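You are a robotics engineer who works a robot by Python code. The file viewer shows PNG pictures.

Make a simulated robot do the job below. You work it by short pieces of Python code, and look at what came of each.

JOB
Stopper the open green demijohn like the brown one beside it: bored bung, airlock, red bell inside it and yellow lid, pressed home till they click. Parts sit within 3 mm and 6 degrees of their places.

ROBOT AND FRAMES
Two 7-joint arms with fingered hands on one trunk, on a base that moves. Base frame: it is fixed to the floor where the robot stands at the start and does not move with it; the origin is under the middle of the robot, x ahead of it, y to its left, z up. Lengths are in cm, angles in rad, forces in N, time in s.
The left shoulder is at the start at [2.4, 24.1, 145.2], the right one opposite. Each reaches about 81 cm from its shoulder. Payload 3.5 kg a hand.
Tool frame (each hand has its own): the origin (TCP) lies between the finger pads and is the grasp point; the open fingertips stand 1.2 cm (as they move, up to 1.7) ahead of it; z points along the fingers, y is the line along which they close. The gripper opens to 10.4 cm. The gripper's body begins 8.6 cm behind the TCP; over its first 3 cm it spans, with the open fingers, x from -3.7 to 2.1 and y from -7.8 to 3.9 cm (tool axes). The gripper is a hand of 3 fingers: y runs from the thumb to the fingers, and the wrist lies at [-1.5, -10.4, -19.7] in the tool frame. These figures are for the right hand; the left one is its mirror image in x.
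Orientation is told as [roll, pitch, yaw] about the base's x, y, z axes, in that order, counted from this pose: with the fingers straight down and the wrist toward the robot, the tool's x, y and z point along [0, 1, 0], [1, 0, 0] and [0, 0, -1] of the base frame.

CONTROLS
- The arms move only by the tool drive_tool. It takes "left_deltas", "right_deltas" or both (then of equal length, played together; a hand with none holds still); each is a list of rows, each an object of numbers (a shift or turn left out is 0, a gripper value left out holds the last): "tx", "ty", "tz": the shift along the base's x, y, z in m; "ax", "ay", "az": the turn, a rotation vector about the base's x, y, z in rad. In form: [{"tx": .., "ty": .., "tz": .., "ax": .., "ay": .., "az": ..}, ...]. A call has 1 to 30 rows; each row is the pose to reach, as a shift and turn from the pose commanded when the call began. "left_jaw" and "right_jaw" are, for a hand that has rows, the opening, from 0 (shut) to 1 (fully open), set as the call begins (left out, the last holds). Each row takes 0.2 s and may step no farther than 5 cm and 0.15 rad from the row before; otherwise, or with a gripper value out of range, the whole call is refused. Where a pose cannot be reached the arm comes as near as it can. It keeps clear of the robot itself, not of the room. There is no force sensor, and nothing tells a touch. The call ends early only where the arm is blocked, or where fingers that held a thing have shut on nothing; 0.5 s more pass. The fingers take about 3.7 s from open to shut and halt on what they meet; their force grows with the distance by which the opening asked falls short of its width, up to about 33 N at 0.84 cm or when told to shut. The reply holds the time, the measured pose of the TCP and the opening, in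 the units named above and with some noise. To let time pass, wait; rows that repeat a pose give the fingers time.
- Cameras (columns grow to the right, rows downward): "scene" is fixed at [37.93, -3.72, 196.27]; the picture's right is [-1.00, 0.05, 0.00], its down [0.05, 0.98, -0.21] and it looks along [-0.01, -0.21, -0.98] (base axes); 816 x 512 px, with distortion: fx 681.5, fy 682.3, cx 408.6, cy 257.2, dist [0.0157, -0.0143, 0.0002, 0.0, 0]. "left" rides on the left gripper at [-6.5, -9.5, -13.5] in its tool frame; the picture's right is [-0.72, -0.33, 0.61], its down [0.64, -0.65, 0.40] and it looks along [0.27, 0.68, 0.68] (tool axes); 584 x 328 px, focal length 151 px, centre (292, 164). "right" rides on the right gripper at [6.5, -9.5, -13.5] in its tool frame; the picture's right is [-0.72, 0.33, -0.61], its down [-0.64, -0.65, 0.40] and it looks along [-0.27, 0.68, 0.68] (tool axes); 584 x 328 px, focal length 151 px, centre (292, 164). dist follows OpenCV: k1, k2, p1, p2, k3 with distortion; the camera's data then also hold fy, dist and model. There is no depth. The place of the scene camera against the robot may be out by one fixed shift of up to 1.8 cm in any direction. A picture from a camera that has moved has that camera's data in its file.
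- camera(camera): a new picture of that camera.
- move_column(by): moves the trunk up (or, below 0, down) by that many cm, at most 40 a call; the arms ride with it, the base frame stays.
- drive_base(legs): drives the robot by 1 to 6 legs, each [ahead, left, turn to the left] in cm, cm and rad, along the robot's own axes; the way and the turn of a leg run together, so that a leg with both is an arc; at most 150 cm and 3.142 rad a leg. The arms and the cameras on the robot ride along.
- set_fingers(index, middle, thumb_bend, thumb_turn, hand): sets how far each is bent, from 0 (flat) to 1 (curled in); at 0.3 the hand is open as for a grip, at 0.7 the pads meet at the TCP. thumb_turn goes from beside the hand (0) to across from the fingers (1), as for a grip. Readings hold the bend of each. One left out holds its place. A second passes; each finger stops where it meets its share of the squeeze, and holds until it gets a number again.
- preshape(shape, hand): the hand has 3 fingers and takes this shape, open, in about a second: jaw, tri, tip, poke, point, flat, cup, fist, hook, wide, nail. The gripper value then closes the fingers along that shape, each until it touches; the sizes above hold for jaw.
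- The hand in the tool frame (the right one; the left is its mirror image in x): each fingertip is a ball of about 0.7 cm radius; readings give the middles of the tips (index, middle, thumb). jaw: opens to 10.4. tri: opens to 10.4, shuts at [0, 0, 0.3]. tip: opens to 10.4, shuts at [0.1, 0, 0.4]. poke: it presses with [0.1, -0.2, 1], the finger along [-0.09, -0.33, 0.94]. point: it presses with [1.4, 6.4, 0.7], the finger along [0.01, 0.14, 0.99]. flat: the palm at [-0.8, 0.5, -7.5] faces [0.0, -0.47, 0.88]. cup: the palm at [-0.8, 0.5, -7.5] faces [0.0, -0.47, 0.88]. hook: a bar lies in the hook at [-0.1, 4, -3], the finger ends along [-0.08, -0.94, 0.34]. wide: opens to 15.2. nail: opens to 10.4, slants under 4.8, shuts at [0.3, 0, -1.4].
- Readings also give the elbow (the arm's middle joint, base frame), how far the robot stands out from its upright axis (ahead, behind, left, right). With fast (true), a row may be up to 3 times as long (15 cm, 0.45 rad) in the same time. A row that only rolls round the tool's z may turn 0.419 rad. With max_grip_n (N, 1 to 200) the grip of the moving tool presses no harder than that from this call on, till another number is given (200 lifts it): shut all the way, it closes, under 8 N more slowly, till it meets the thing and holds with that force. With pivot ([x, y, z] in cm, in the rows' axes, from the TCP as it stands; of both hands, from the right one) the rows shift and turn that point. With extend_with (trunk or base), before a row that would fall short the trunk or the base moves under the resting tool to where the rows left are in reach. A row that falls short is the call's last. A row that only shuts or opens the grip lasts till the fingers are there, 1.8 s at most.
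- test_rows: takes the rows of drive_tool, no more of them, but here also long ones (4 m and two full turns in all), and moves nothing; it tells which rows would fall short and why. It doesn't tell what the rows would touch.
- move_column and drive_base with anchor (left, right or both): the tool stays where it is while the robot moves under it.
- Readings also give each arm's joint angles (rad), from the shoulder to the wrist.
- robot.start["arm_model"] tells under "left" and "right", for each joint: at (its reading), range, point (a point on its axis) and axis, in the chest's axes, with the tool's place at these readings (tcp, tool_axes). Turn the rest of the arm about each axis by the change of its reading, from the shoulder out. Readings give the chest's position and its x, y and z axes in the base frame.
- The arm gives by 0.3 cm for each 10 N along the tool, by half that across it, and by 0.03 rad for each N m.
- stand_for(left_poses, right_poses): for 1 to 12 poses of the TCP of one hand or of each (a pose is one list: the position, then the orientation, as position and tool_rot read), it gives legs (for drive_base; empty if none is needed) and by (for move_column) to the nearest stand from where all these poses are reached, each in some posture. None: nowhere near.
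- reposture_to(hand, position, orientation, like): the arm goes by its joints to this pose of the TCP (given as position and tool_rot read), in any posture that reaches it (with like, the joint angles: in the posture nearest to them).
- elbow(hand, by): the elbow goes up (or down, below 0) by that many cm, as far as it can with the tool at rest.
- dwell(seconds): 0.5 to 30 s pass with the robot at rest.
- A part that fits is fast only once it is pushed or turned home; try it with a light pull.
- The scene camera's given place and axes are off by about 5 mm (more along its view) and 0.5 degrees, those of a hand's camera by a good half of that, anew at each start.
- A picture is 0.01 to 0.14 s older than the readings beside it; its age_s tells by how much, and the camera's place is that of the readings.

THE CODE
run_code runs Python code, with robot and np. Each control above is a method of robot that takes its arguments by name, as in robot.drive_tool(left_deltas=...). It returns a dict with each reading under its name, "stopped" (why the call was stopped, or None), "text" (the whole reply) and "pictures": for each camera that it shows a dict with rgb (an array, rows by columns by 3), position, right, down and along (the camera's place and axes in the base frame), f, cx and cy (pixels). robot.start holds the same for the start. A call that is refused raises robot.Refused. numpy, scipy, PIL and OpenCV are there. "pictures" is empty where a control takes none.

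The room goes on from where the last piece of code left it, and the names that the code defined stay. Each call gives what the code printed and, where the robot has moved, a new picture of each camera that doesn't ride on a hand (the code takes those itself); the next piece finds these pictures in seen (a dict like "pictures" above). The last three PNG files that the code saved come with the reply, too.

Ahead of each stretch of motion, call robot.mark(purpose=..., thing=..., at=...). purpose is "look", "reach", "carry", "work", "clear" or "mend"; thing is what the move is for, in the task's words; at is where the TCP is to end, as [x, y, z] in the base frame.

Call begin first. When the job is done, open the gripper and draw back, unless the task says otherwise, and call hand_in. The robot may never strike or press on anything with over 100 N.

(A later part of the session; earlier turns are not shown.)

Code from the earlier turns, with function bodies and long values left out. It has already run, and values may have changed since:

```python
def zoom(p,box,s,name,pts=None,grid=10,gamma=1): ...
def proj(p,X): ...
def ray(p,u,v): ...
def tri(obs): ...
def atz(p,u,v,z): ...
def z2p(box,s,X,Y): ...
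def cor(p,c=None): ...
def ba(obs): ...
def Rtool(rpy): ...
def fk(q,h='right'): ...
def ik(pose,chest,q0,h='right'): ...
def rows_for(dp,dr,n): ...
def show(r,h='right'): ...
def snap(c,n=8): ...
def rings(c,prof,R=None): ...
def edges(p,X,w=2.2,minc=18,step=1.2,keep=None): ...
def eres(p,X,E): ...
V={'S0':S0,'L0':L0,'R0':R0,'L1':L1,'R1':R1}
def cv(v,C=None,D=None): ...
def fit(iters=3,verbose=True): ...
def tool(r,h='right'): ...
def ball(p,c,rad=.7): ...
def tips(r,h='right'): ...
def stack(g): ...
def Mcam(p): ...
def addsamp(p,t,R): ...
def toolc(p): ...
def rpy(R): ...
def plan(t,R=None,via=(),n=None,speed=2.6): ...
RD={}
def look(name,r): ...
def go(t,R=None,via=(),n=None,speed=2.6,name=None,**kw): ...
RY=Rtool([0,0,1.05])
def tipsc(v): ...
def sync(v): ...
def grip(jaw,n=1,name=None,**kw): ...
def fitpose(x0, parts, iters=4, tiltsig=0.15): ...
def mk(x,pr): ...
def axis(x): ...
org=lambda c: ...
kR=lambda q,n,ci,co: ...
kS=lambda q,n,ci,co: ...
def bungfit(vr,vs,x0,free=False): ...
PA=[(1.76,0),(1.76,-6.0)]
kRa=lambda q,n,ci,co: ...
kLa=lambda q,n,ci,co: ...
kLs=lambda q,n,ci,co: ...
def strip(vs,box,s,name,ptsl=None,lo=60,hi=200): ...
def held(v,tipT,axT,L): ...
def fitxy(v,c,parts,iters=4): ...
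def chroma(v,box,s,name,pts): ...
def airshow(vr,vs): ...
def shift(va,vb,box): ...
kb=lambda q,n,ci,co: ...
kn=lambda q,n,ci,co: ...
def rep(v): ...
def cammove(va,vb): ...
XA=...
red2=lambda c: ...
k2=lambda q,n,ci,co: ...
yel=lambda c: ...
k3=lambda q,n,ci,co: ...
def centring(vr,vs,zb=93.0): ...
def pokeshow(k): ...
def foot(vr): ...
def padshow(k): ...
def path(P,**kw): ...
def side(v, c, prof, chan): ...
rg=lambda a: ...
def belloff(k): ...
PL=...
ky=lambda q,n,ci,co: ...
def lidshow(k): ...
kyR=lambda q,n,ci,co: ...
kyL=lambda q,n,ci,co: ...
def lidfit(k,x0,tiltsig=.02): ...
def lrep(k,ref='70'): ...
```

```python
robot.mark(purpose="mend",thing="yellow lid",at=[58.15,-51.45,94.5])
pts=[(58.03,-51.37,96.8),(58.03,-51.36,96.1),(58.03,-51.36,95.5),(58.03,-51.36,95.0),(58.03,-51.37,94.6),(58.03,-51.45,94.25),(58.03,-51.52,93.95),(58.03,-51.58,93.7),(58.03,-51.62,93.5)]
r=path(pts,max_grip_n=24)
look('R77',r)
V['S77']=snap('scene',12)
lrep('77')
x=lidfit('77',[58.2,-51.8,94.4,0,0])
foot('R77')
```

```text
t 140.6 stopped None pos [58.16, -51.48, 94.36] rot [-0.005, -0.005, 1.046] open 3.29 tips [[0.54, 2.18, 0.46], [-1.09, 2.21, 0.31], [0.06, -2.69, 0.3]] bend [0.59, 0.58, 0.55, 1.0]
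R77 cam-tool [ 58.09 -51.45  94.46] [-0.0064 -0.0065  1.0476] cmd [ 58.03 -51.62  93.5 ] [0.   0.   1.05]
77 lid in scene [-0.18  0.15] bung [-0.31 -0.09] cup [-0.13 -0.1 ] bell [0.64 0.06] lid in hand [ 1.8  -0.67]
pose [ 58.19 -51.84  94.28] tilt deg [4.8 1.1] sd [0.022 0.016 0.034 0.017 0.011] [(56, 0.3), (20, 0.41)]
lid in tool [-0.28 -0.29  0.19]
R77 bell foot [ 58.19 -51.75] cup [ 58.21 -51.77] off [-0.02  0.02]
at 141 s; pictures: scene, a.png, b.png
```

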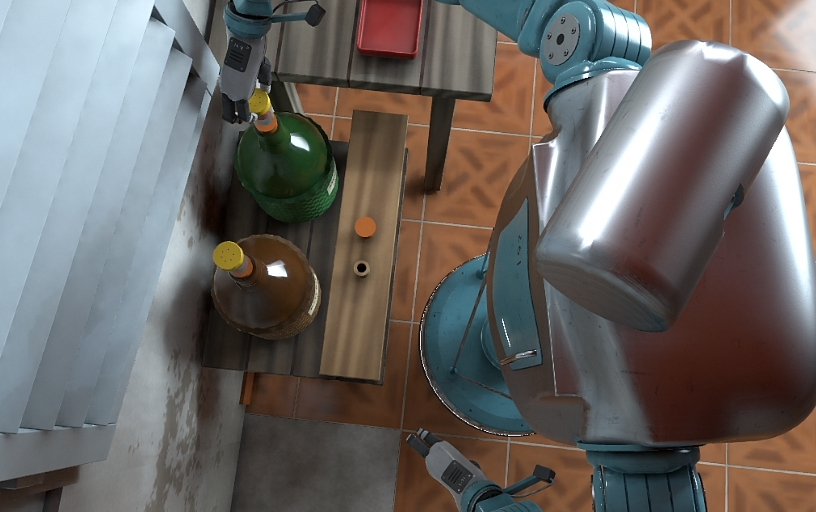

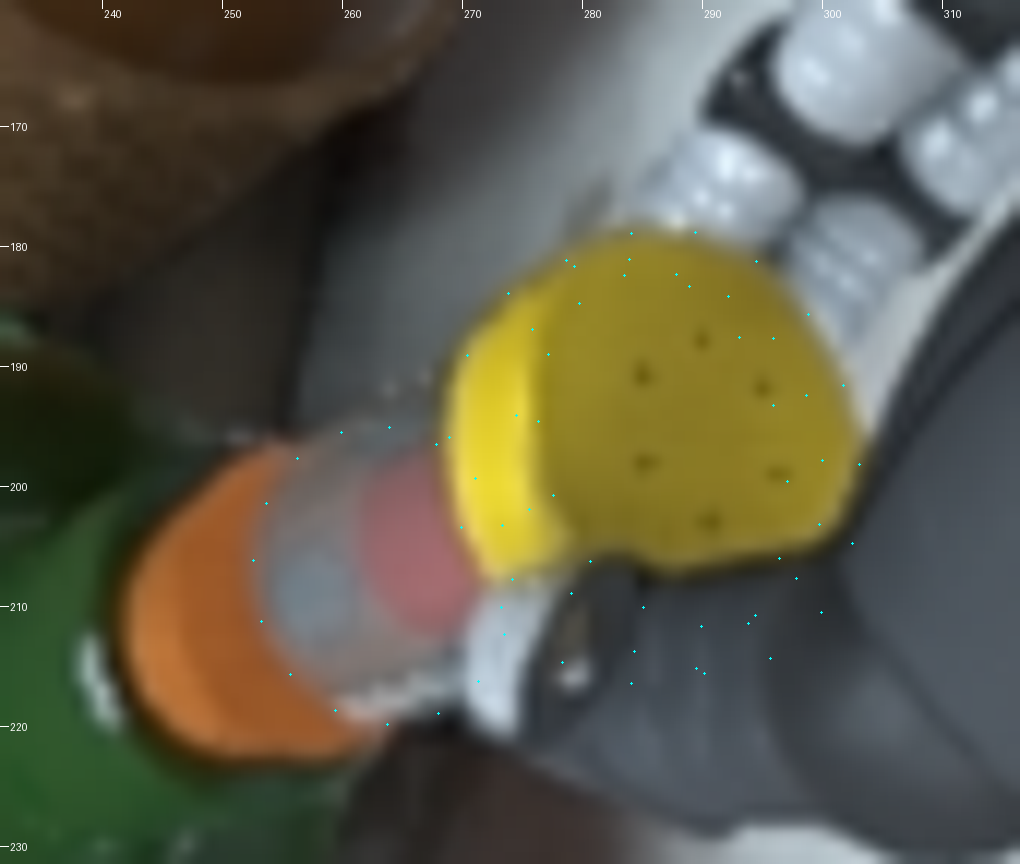

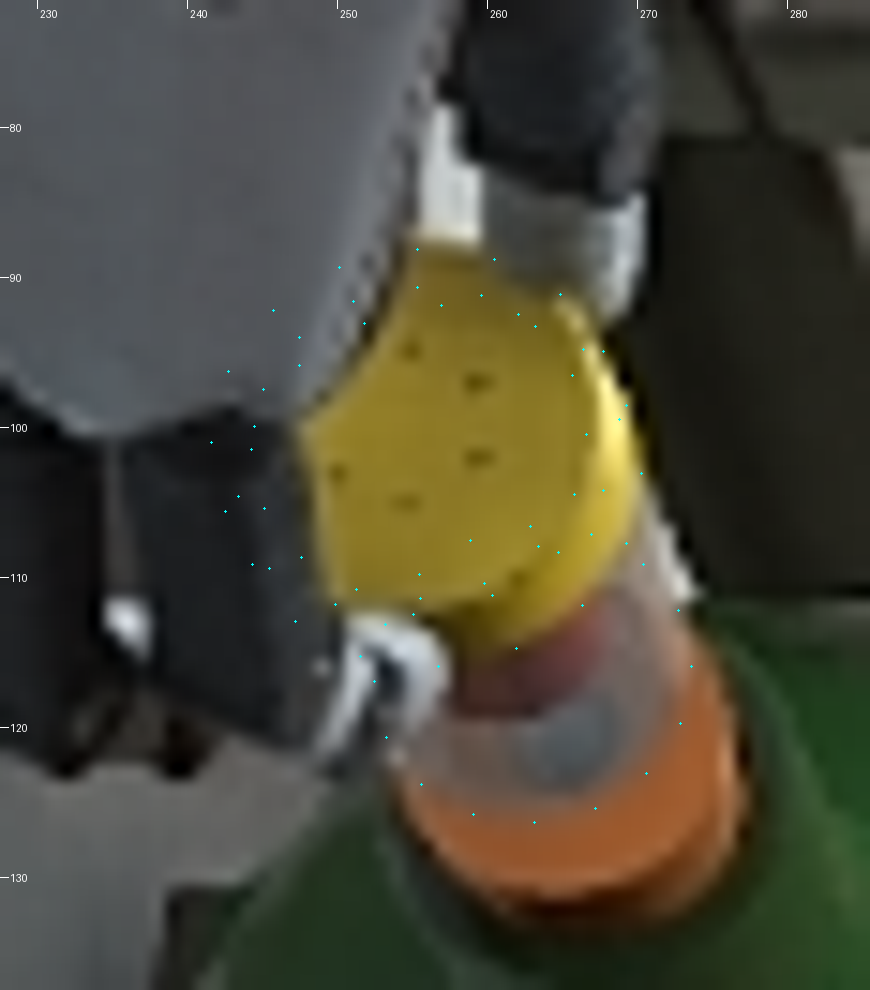

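```python
def chest(k):
    r=RD[k];return np.array(r['chest position']),np.array(r['chest axes']).T
print([k for k in RD['R77'].keys()])
c0,A0=chest('R76')
for k in ['R13','R16','R17','R18','R19','R20','R21','R22','R23','R24','R25','R26','R27','R28','R29','R30','R31','R32','R33','R34','R35','R36','R37','R38','R39','R40','R41','R42','R69','R70','R71','R72','R73','R74','R75','R76','R77']:
    if k not in RD: continue
    c,A=chest(k);p=np.array([58.1,-51.4,94.5]);q=c+A@(np.linalg.inv(A0)@(p-c0))
    print(k,RD[k]['t'],RD[k]['right_position'],RD[k]['right_tool_rot'],RD[k]['right_opening'],c,A[2].round(4),'tcp moved by trunk',(q-p).round(2))
for b in [(264,186,279,204),(279,184,299,206),(272,176,300,188),(294,184,305,200)]:
    print(b,shift('R76','R77',b))
```

```text
['stopped', 'text', 't', 'left_position', 'left_tool_rot', 'left_opening', 'left_shape', 'left_bend', 'left_fingertips', 'left_joint angles', 'left_elbow', 'right_position', 'right_tool_rot', 'right_opening', 'right_shape', 'right_bend', 'right_fingertips', 'right_joint angles', 'right_elbow', "right joints allow a turn about the tool's z of", 'trunk travel left (down, up)', 'robot x, y, heading', 'stands out', 'chest position', 'chest axes', 'pictures']
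R13 28.7 [43.79, -27.86, 84.22] [-0.003, 0.0, 1.049] 5.65 [ 12.49 -17.64 125.27] [-0.0931  0.      0.9957] tcp moved by trunk [ 0.14 -0.16  0.09]
R16 33.8 [43.69, -28.23, 83.61] [-0.003, 0.0, 1.049] 2.4 [ 12.37 -17.53 125.18] [-0.0936  0.      0.9956] tcp moved by trunk [ 0.   -0.05 -0.02]
R17 37.1 [58.13, -51.62, 95.95] [-0.002, 0.0, 1.049] 2.35 [ 12.38 -17.52 125.18] [-0.0936  0.      0.9956] tcp moved by trunk [ 0.01 -0.04 -0.02]
R18 38.2 [58.15, -51.89, 94.1] [-0.003, 0.0, 1.049] 2.35 [ 12.37 -17.53 125.18] [-0.0935  0.0001  0.9956] tcp moved by trunk [ 0.   -0.05 -0.02]
R19 39.5 [58.1, -51.67, 92.1] [-0.003, -0.002, 1.049] 2.38 [ 12.35 -17.5  125.19] [-0.0933 -0.0002  0.9956] tcp moved by trunk [-0.01 -0.03  0.01]
R20 40.5 [58.13, -51.47, 91.92] [-0.005, -0.002, 1.047] 2.4 [ 12.26 -17.58 125.32] [-0.0926 -0.0006  0.9957] tcp moved by trunk [-0.08 -0.12  0.18]
R21 41.7 [58.22, -51.68, 92.39] [-0.002, 0.001, 1.047] 2.39 [ 12.34 -17.63 125.15] [-0.0935  0.0001  0.9956] tcp moved by trunk [-0.03 -0.15 -0.05]
R22 42.8 [58.22, -51.67, 94.66] [-0.002, 0.001, 1.047] 2.38 [ 12.35 -17.63 125.16] [-0.0936  0.      0.9956] tcp moved by trunk [-0.02 -0.15 -0.04]
R23 44.9 [58.19, -51.51, 91.86] [-0.007, -0.002, 1.046] 2.46 [ 12.27 -17.38 125.28] [-0.0925 -0.0008  0.9957] tcp moved by trunk [-0.06  0.08  0.15]
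R24 46.3 [58.26, -51.68, 92.15] [-0.001, 0.003, 1.047] 2.4 [ 12.48 -17.58 125.27] [-0.0935  0.0001  0.9956] tcp moved by trunk [ 0.11 -0.1   0.07]
R25 47.8 [58.13, -51.57, 96.32] [-0.001, 0.002, 1.047] 2.41 [ 12.48 -17.56 125.27] [-0.0936  0.      0.9956] tcp moved by trunk [ 0.11 -0.08  0.07]
R26 50.7 [58.1, -51.52, 91.84] [-0.007, -0.006, 1.05] 2.62 [ 12.3  -17.35 125.17] [-0.0919 -0.0011  0.9958] tcp moved by trunk [-0.01  0.1   0.08]
R27 52.1 [58.1, -51.56, 92.04] [-0.003, 0.004, 1.048] 2.59 [ 12.43 -17.56 125.11] [-0.0935  0.      0.9956] tcp moved by trunk [ 0.06 -0.08 -0.09]
R28 52.8 [58.1, -51.54, 92.06] [-0.003, 0.004, 1.048] 2.72 [ 12.43 -17.56 125.12] [-0.0935 -0.0001  0.9956] tcp moved by trunk [ 0.06 -0.08 -0.08]
R29 54.0 [58.2, -51.46, 93.2] [-0.003, 0.005, 1.048] 2.85 [ 12.43 -17.56 125.12] [-0.0935  0.      0.9956] tcp moved by trunk [ 0.06 -0.08 -0.08]
R30 57.0 [58.05, -51.69, 91.99] [-0.005, 0.002, 1.048] 2.73 [ 12.4  -17.54 125.13] [-0.0933 -0.0002  0.9956] tcp moved by trunk [ 0.04 -0.07 -0.05]
R31 57.8 [58.14, -51.62, 91.83] [-0.006, -0.004, 1.047] 2.76 [ 12.28 -17.46 125.09] [-0.0925 -0.0008  0.9957] tcp moved by trunk [-0.05 -0.   -0.04]
R32 58.6 [58.08, -51.45, 91.96] [-0.005, 0.0, 1.047] 2.76 [ 12.41 -17.53 125.1 ] [-0.0932 -0.0004  0.9957] tcp moved by trunk [ 0.05 -0.07 -0.07]
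R33 60.3 [57.96, -51.57, 91.93] [-0.005, 0.0, 1.047] 2.76 [ 12.44 -17.55 125.11] [-0.0935 -0.0002  0.9956] tcp moved by trunk [ 0.07 -0.08 -0.08]
R34 61.7 [58.0, -51.54, 91.98] [-0.003, 0.002, 1.047] 2.88 [ 12.46 -17.56 125.11] [-0.0936 -0.0001  0.9956] tcp moved by trunk [ 0.09 -0.08 -0.09]
R35 63.0 [58.06, -51.55, 92.38] [-0.002, 0.001, 1.046] 2.89 [ 12.46 -17.58 125.11] [-0.0936  0.      0.9956] tcp moved by trunk [ 0.09 -0.1  -0.09]
R36 67.0 [58.05, -51.6, 91.91] [-0.003, -0.003, 1.048] 2.73 [ 12.36 -17.49 125.12] [-0.0927 -0.0007  0.9957] tcp moved by trunk [ 0.02 -0.03 -0.02]
R37 68.2 [57.96, -51.63, 92.04] [-0.003, 0.004, 1.049] 2.7 [ 12.45 -17.57 125.1 ] [-0.0936  0.      0.9956] tcp moved by trunk [ 0.08 -0.09 -0.1 ]
R38 69.7 [57.96, -51.63, 92.02] [-0.003, 0.002, 1.049] 5.63 [ 12.45 -17.57 125.11] [-0.0935  0.      0.9956] tcp moved by trunk [ 0.08 -0.09 -0.09]
R39 71.2 [58.0, -51.61, 92.01] [-0.003, 0.002, 1.049] 2.96 [ 12.44 -17.51 125.4 ] [-0.0937 -0.0001  0.9956] tcp moved by trunk [ 0.07 -0.03  0.19]
R40 72.1 [58.01, -51.6, 92.04] [-0.003, 0.004, 1.049] 2.96 [ 12.44 -17.52 125.4 ] [-0.0937 -0.0001  0.9956] tcp moved by trunk [ 0.07 -0.04  0.19]
R41 73.5 [58.15, -51.49, 92.21] [-0.003, 0.002, 1.049] 5.34 [ 12.42 -17.52 125.4 ] [-0.0935  0.      0.9956] tcp moved by trunk [ 0.05 -0.04  0.2 ]
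R42 77.0 [40.35, -50.93, 78.11] [-0.003, 0.002, 1.049] 5.33 [ 12.34 -17.6  125.26] [-0.093   0.      0.9957] tcp moved by trunk [-0.01 -0.12  0.08]
R69 130.8 [58.34, -51.36, 95.6] [0.0, 0.001, 1.047] 3.53 [ 12.32 -17.6  125.39] [-0.0933  0.      0.9956] tcp moved by trunk [-0.04 -0.12  0.2 ]
R70 132.0 [58.21, -51.41, 94.74] [0.0, 0.001, 1.047] 3.56 [ 12.3  -17.59 125.4 ] [-0.0932  0.      0.9956] tcp moved by trunk [-0.06 -0.11  0.21]
R71 133.2 [58.19, -51.55, 94.54] [-0.005, -0.003, 1.049] 3.57 [ 12.36 -17.52 125.16] [-0.0925 -0.0006  0.9957] tcp moved by trunk [ 0.03 -0.06  0.03]
R72 134.1 [58.17, -51.32, 94.69] [-0.001, 0.0, 1.047] 3.52 [ 12.41 -17.57 125.14] [-0.0931 -0.0001  0.9957] tcp moved by trunk [ 0.06 -0.09 -0.04]
R73 135.7 [58.07, -51.31, 94.81] [-0.001, 0.0, 1.047] 3.35 [ 12.36 -17.48 125.18] [-0.0933  0.      0.9956] tcp moved by trunk [ 0.   -0.   -0.01]
R74 136.7 [58.16, -51.45, 94.91] [-0.001, 0.0, 1.047] 3.42 [ 12.36 -17.48 125.19] [-0.0933  0.      0.9956] tcp moved by trunk [ 0. -0.  0.]
R75 137.4 [58.14, -51.35, 95.13] [-0.001, 0.0, 1.047] 3.42 [ 12.36 -17.48 125.19] [-0.0933  0.      0.9956] tcp moved by trunk [ 0. -0.  0.]
R76 138.5 [58.2, -51.49, 97.41] [-0.001, 0.0, 1.047] 3.56 [ 12.36 -17.48 125.19] [-0.0933  0.      0.9956] tcp moved by trunk [ 0. -0.  0.]
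R77 140.6 [58.16, -51.48, 94.36] [-0.005, -0.005, 1.046] 3.29 [ 12.28 -17.46 125.32] [-0.0922 -0.0008  0.9957] tcp moved by trunk [-0.05 -0.01  0.21]
(264, 186, 279, 204) [ 1.38 -1.32]
(279, 184, 299, 206) [ 1.48 -0.63]
(272, 176, 300, 188) [ 1.22 -0.78]
(294, 184, 305, 200) [ 0.83 -1.27]
at 141 s; pictures: none, as the robot has not moved
```

```python
from scipy.ndimage import map_coordinates, gaussian_filter
from scipy.optimize import least_squares
from scipy.spatial.transform import Rotation as Rot
V['R77b']=snap('right',16)
strip(['R76','R77b','R71','R72'],(256,170,310,216),11,'a.png',lo=40,hi=230)
strip(['S70','S77','S71','S72'],(240,82,280,122),14,'b.png',lo=40,hi=230)
```

```text
at 141 s; pictures: a.png, b.png
```

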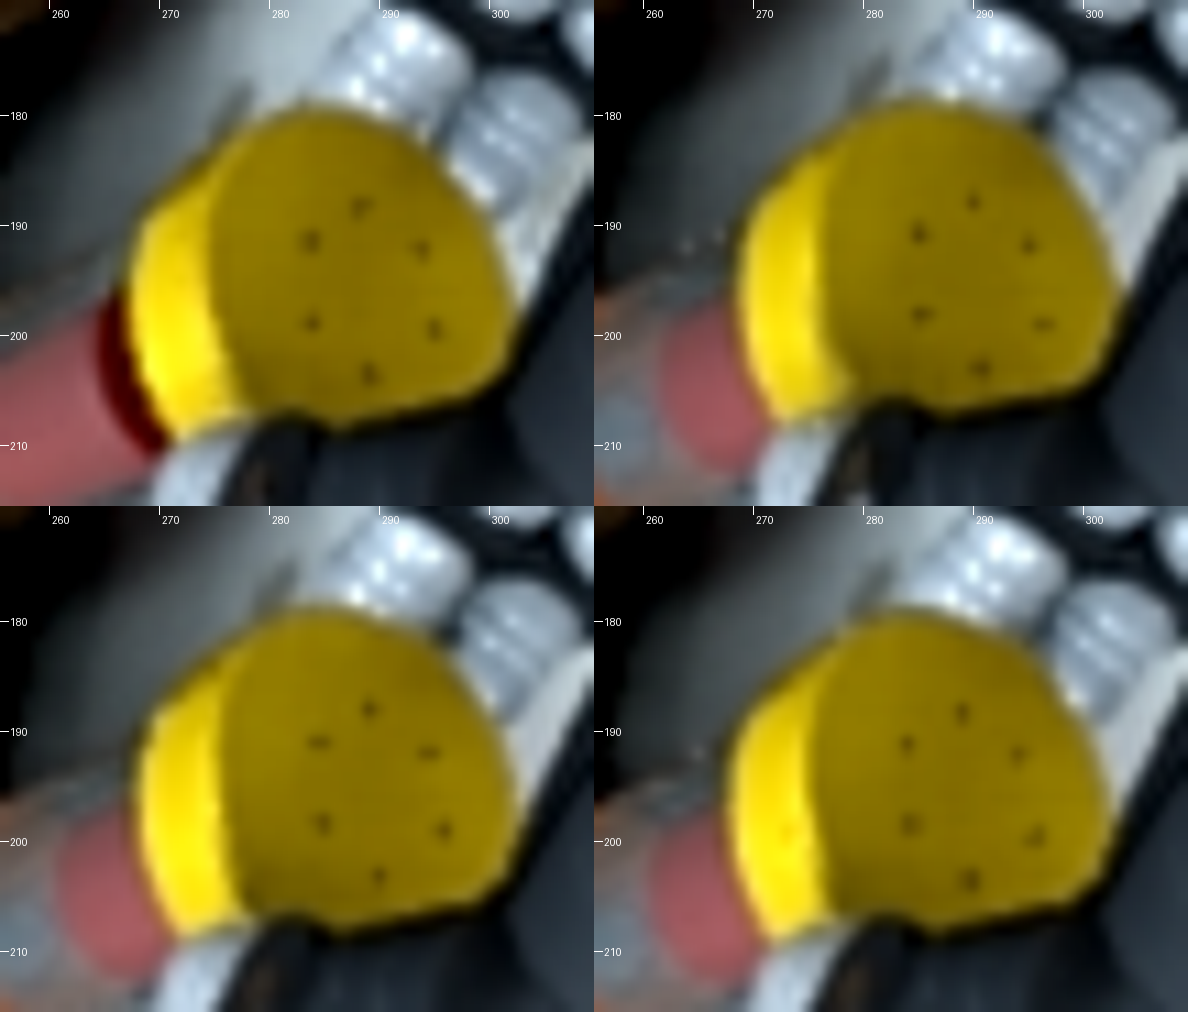

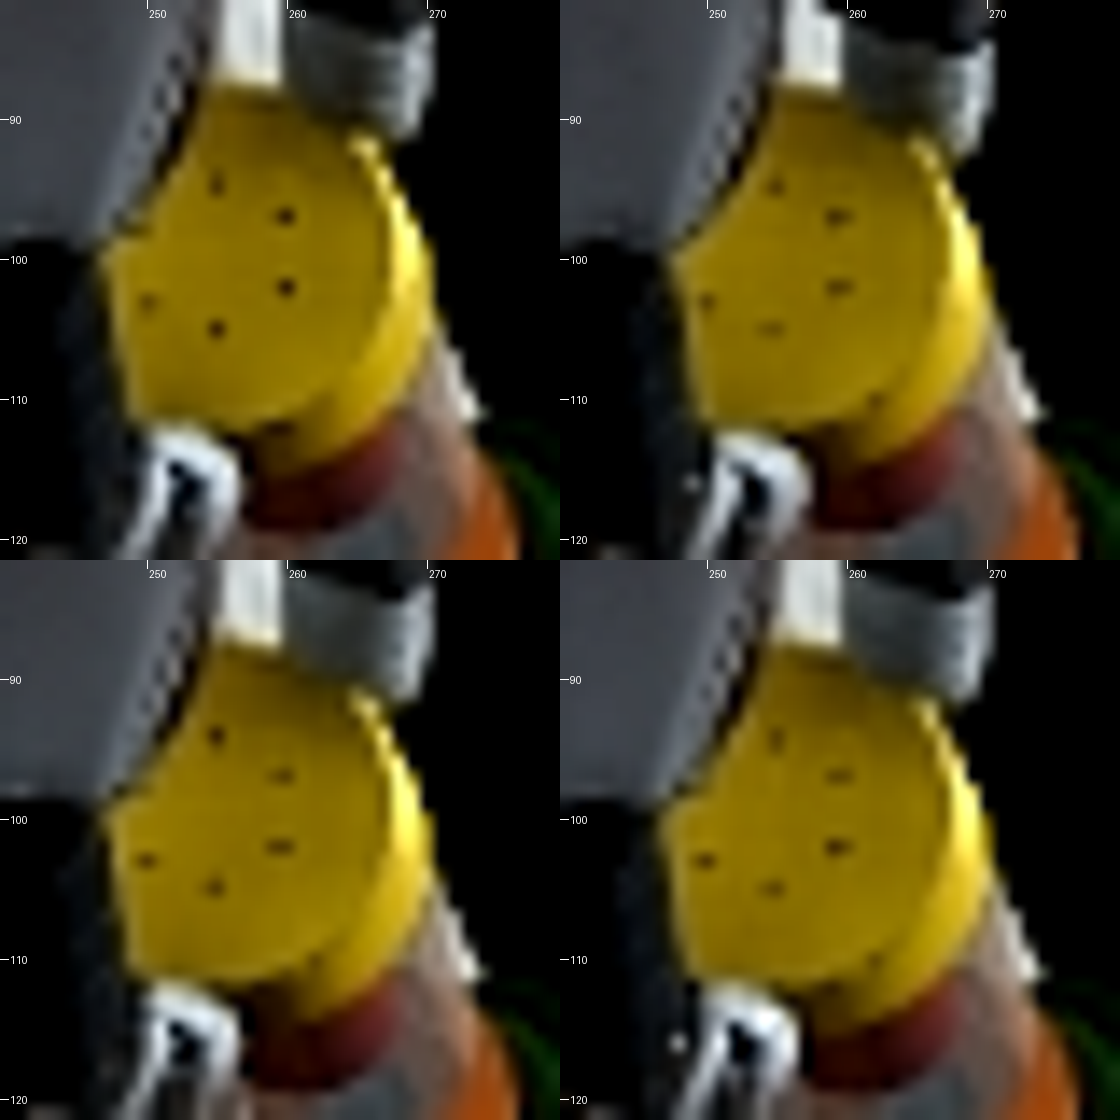

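```python
robot.mark(purpose="work",thing="yellow lid",at=[58.15,-51.45,94.5])
r=path([(58.03,-51.55,93.8),(58.03,-51.48,94.1),(58.03,-51.42,94.35)],max_grip_n=1.5)
look('R78',r)
V['S78']=snap('scene',12)
lrep('78');print(r['chest axes'])
foot('R78')
print(cammove('R77','R78'))
strip(['R76','R77b','R78','R74'],(256,170,310,224),10,'a.png',lo=40,hi=230)
strip(['S77','S78','S73','S74'],(240,82,280,122),14,'b.png',lo=40,hi=230)
```

```text
t 141.7 stopped None pos [58.09, -51.35, 94.48] rot [0.0, -0.002, 1.048] open 3.61 tips [[0.62, 2.38, 0.42], [-1.12, 2.34, 0.46], [0.04, -2.89, 0.24]] bend [0.58, 0.58, 0.55, 1.0]
R78 cam-tool [ 58.12 -51.45  94.53] [-0.001  -0.0013  1.0482] cmd [ 58.03 -51.42  94.35] [0.   0.   1.05]
78 lid in scene [0.05 0.28] bung [-0.    0.05] cup [0.01 0.03] bell [0.69 0.14] lid in hand [ 0.97 -0.01]
[[0.9956, -0.0034, -0.0932], [0.0034, 1.0, -0.0002], [0.0932, -0.0001, 0.9956]]
R78 bell foot [ 58.16 -51.82] cup [ 58.21 -51.82] off [-0.04  0.01]
R77 R78 TCP moved [-0.01  0.13  0.15] [-0.0049  0.0066 -0.0007] rms 0.16
[-0.01075143  0.12713931  0.1480449  -0.00493722  0.00662654 -0.00071378]
at 142 s; pictures: scene, a.png, b.png
```

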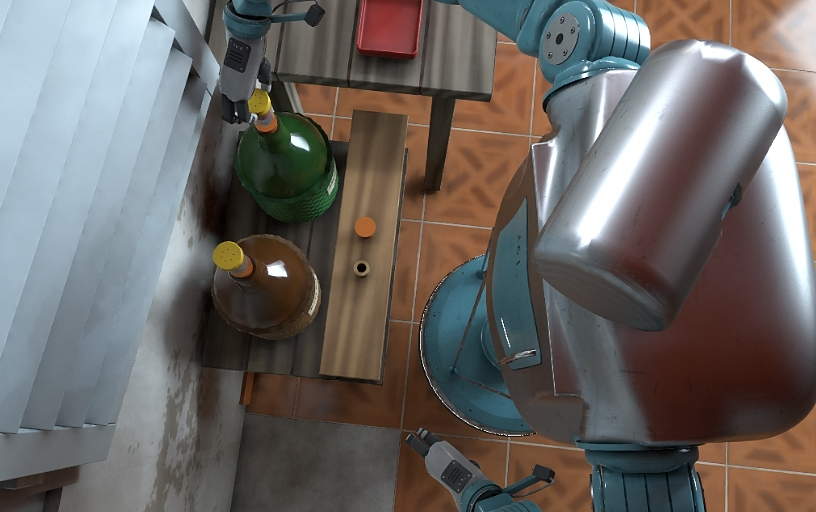

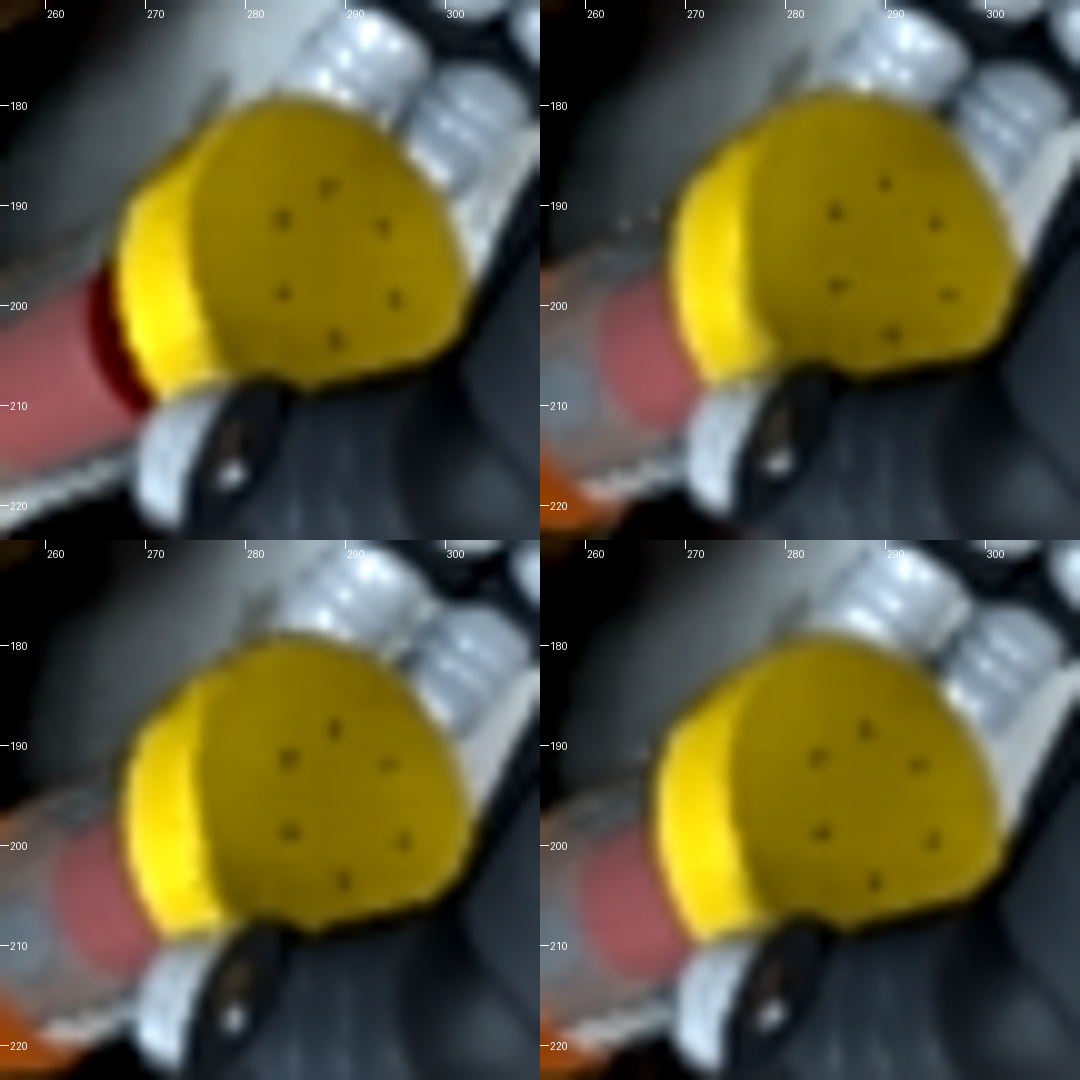

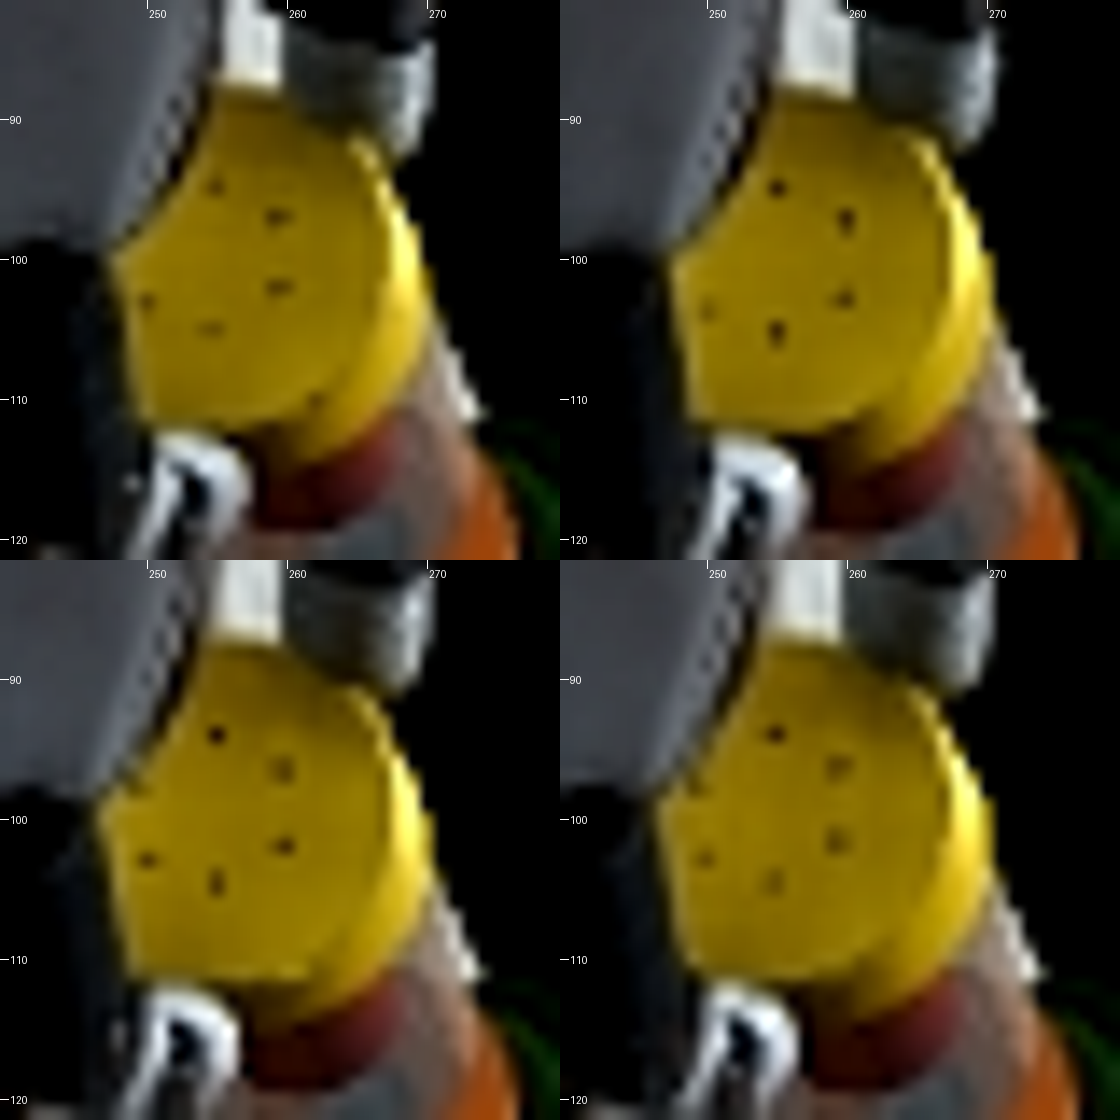

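```python
robot.mark(purpose="work",thing="yellow lid",at=[58.15,-51.45,94.9])
r=path([(58.04,-51.41,94.5),(58.05,-51.41,94.65),(58.05,-51.41,94.8),(58.05,-51.41,94.92)])
look('R79',r)
V['S79']=snap('scene',12)
lrep('79');print(r['chest axes'])
foot('R79')
print(cammove('R78','R79'))
strip(['R78','R79','R74','R75'],(240,170,310,224),8,'a.png',lo=40,hi=230)
strip(['S78','S79','S74','S75'],(240,82,280,134),11,'b.png',lo=40,hi=230)
```

```text
t 143.0 stopped None pos [58.21, -51.41, 94.78] rot [0.001, 0.0, 1.048] open 3.55 tips [[0.62, 2.38, 0.42], [-1.12, 2.39, 0.44], [0.04, -2.89, 0.24]] bend [0.58, 0.57, 0.54, 1.0]
R79 cam-tool [ 58.12 -51.46  94.72] [0.0025 0.0012 1.0465] cmd [ 58.05 -51.41  94.92] [0.   0.   1.05]
79 lid in scene [-0.08  0.36] bung [0.12 0.04] cup [-0.03  0.06] bell [-0.11 -0.01] lid in hand [-0.52  0.35]
[[0.9956, -0.0034, -0.0935], [0.0034, 1.0, 0.0001], [0.0935, -0.0004, 0.9956]]
R79 bell foot [ 58.12 -51.84] cup [ 58.17 -51.89] off [-0.05  0.05]
R78 R79 TCP moved [-0.01  0.12  0.27] [-0.0054  0.0025 -0.0004] rms 0.21
[-0.01383055  0.12242973  0.27333223 -0.00535892  0.00249079 -0.00035255]
at 143 s; pictures: scene, a.png, b.png
```

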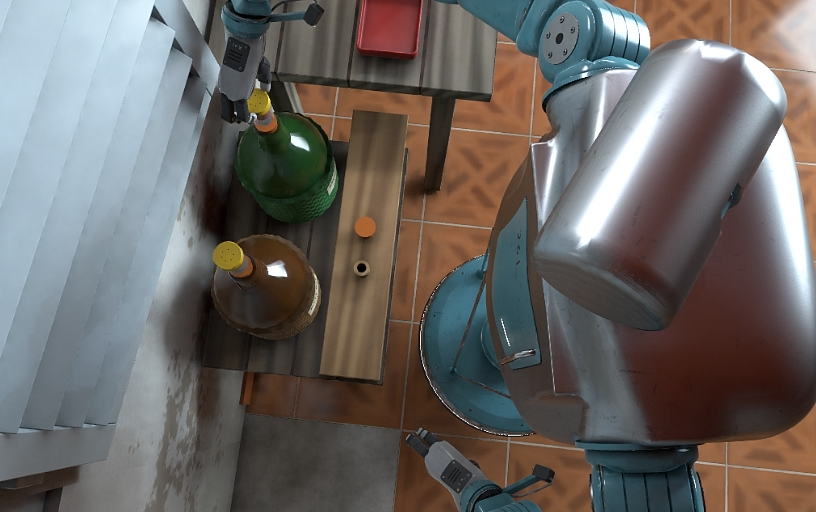

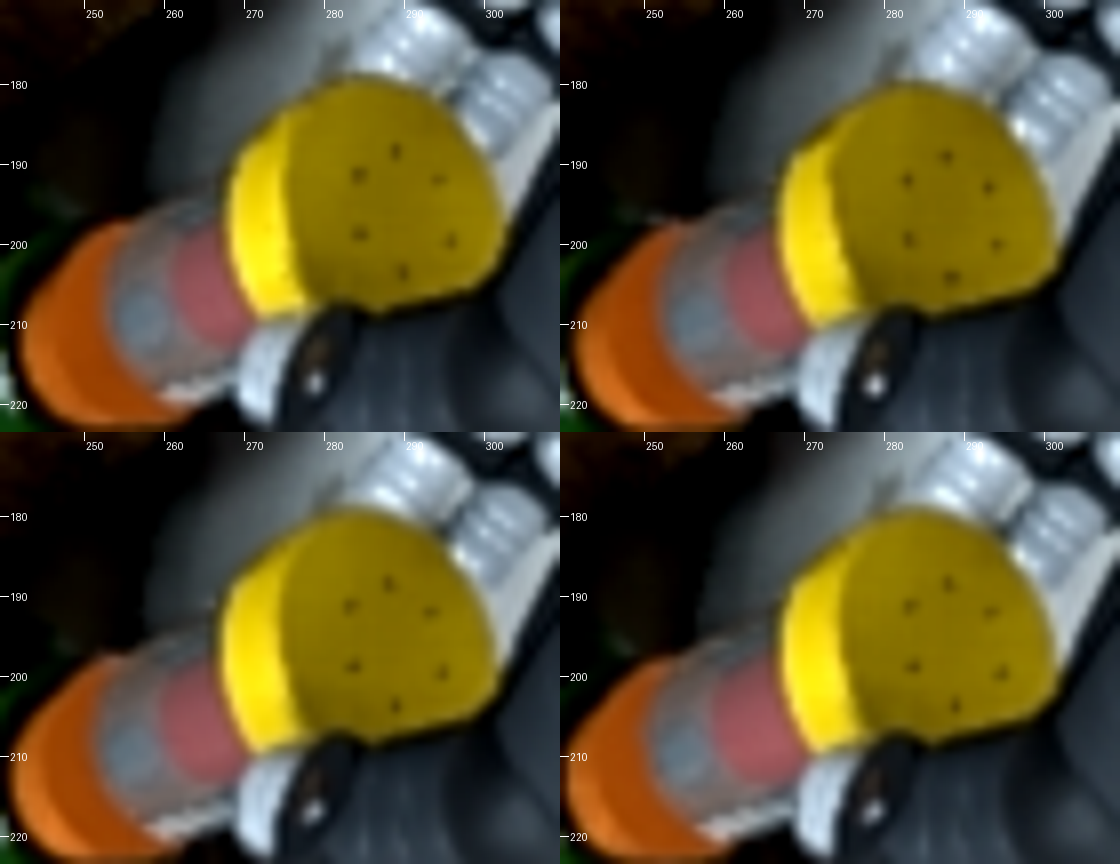

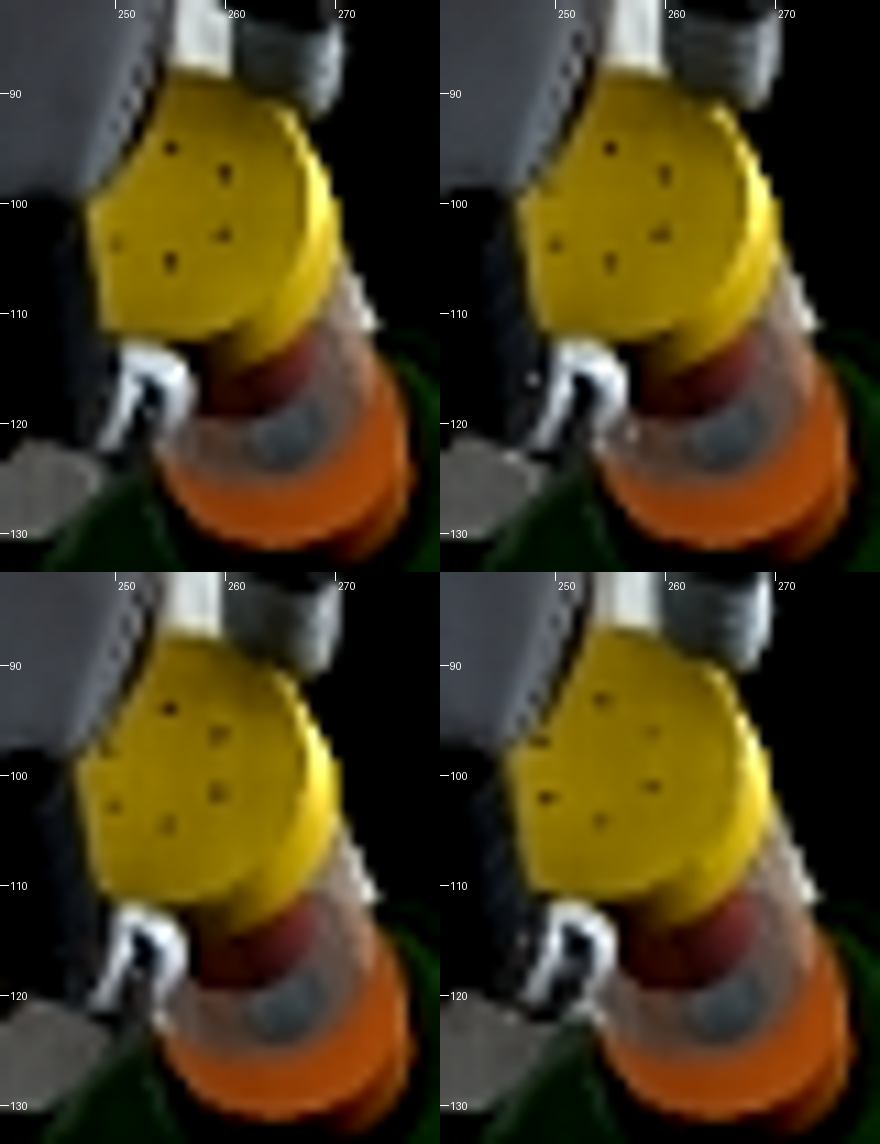

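```python
robot.mark(purpose="clear",thing="yellow lid",at=[45,-52,100])
r=grip(0.58,name='R80')
V['S80']=snap('scene',12)
lrep('80');print(r['chest axes'])
foot('R80')
cammove('R79','R80')
strip(['R79','R80'],(230,160,320,234),7,'a.png',lo=40,hi=230)
strip(['S79','S80'],(236,78,284,134),12,'b.png',lo=40,hi=230)
```

```text
t 144.3 stopped None pos [58.12, -51.37, 94.79] rot [0.0, 0.0, 1.048] open 6.18 tips [[0.53, 3.69, 0.35], [-1.13, 3.71, 0.49], [-0.08, -3.88, 0.28]] bend [0.47, 0.47, 0.46, 1.0]
R80 cam-tool [ 58.26 -51.38  94.91] [-0.0008 -0.0007  1.0475] cmd [ 58.05 -51.41  94.92] [0.   0.   1.05]
80 lid in scene [0.07 0.4 ] bung [-0.04  0.07] cup [0.1  0.09] bell [0.14 0.18] lid in hand [-1.34  0.19]
[[0.9956, -0.0034, -0.0933], [0.0034, 1.0, 0.0], [0.0933, -0.0003, 0.9956]]
R80 bell foot [ 58.27 -51.72] cup [ 58.33 -51.78] off [-0.05  0.06]
R79 R80 TCP moved [ 0.01 -0.02  0.17] [-0.0007 -0.002  -0.0007] rms 0.22
at 144 s; pictures: scene, a.png, b.png
```

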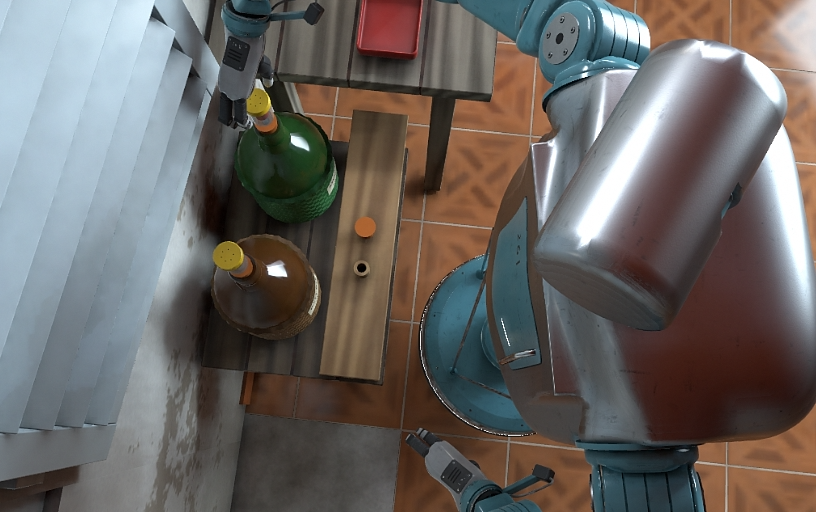

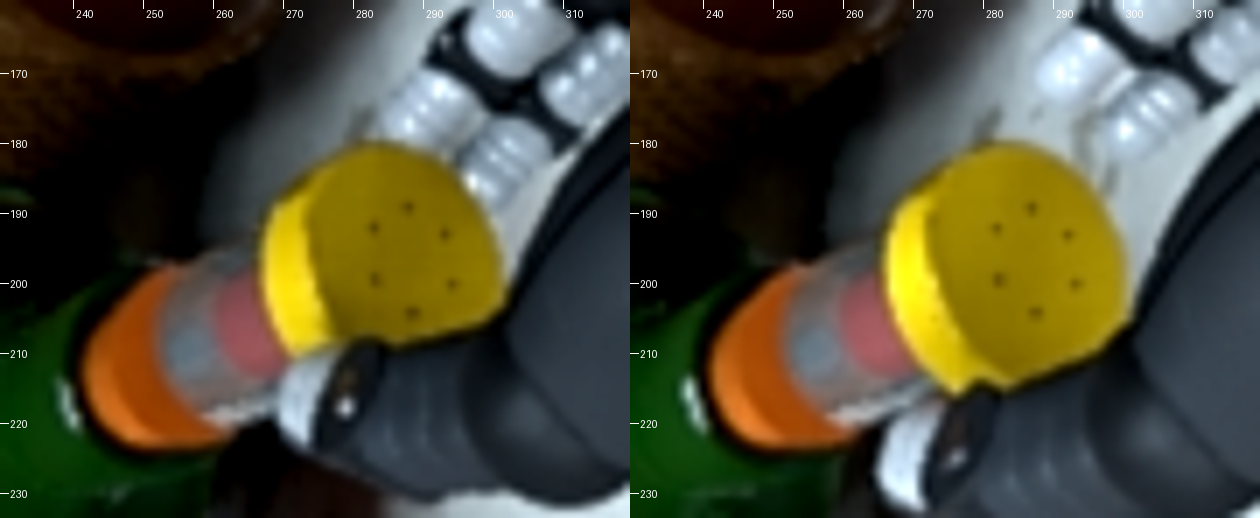

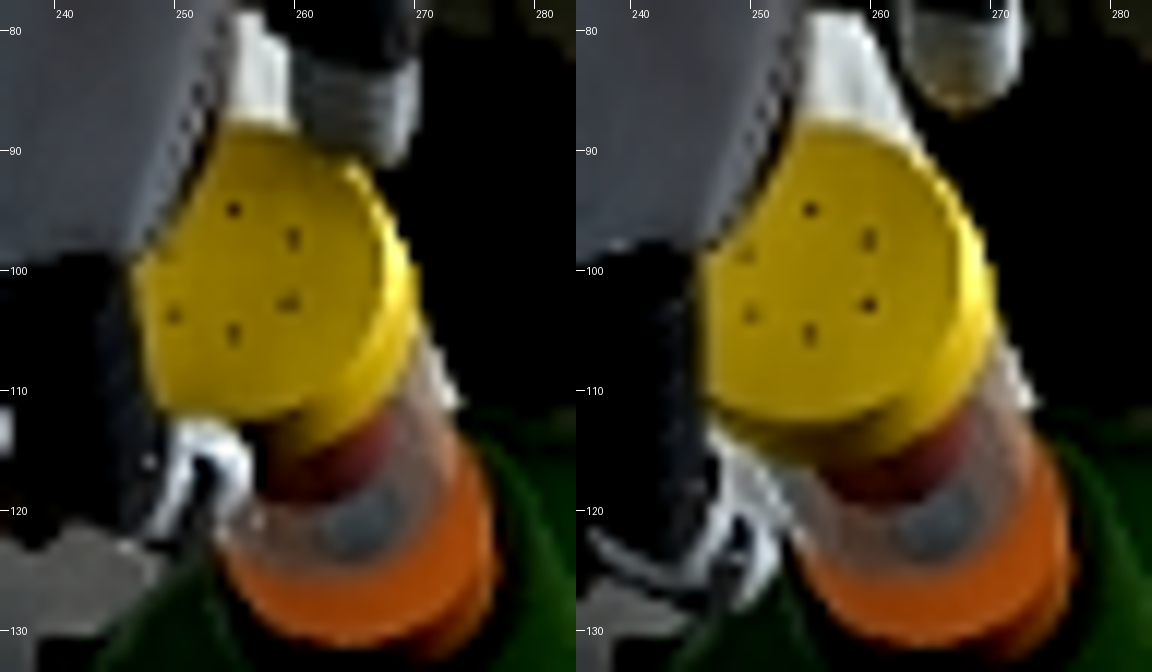

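```python
robot.mark(purpose="clear",thing="yellow lid",at=[42,-52.5,100])
r=go((42,-52.5,100),RY,via=[(58.0,-51.4,97.0),(55.8,-51.5,98.8)],speed=1.8,name='R81')
V['S81']=snap('scene',16);V['R81']=snap('right',16);V['L81']=snap('left',12)
print(r['text'])
print('lid',shift('S80','S81',(254,92,273,116)),'bung',shift('S13','S81',(260,127,270,132)),'cup',shift('S64','S81',(263,119,275,127)),'bell',shift('S64','S81',(257,117,265,121)))
zoom(V['S81'],(195,70,420,350),4,'a.png')
zoom(V['R81'],(0,0,584,328),2,'b.png')
```

```text
t 147.2 stopped None pos [42.11, -52.48, 100.01] rot [0.0, 0.0, 1.048] open 6.14 tips [[0.53, 3.69, 0.35], [-1.13, 3.71, 0.49], [0.04, -3.83, 0.34]] bend [0.47, 0.47, 0.46, 1.0]
R81 cam-tool [ 42.1  -52.55 100.01] [0.0002 0.0001 1.0469] cmd [ 42.  -52.5 100. ] [0.   0.   1.05]
t: 147.2
left_position: [30.94, 5.13, 80.96]
left_tool_rot: [-0.007, 0.003, -0.7]
left_opening: 10.39
left_shape: jaw
left_bend: [0.3, 0.3, 0.3, 0.97]
left_fingertips: [[-0.58, 5.79, 0.24], [1.05, 5.97, 0.4], [0.05, -5.91, 0.29]]
left_joint angles: [-0.188, 1.299, -0.848, 2.389, -0.035, -0.616, 0.81]
left_elbow: [13.59, 34.92, 114.4]
right_position: [42.11, -52.48, 100.01]
right_tool_rot: [0.0, 0.0, 1.048]
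right_opening: 6.14
right_shape: jaw
right_bend: [0.47, 0.47, 0.46, 1.0]
right_fingertips: [[0.53, 3.69, 0.35], [-1.13, 3.71, 0.49], [0.04, -3.83, 0.34]]
right_joint angles: [-0.265, 1.086, 0.485, 2.18, 1.637, -1.381, -0.672]
right_elbow: [12.28, -68.85, 111.94]
right joints allow a turn about the tool's z of: [0.873, -2.967]
trunk travel left (down, up): [-34.6, 40.8]
robot x, y, heading: [9.01, -17.54, -0.001]
stands out: [38.3, 24.0, 59.5, 58.5]
chest position: [12.42, -17.54, 125.1]
chest axes: [[0.9956, -0.0034, -0.0941], [0.0034, 1.0, 0.0], [0.0941, -0.0003, 0.9956]]
lid [-0.06 -0.01] bung [-0.06  0.07] cup [0.08 0.09] bell [0.15 0.19]
at 147 s; pictures: scene, a.png, b.png
```

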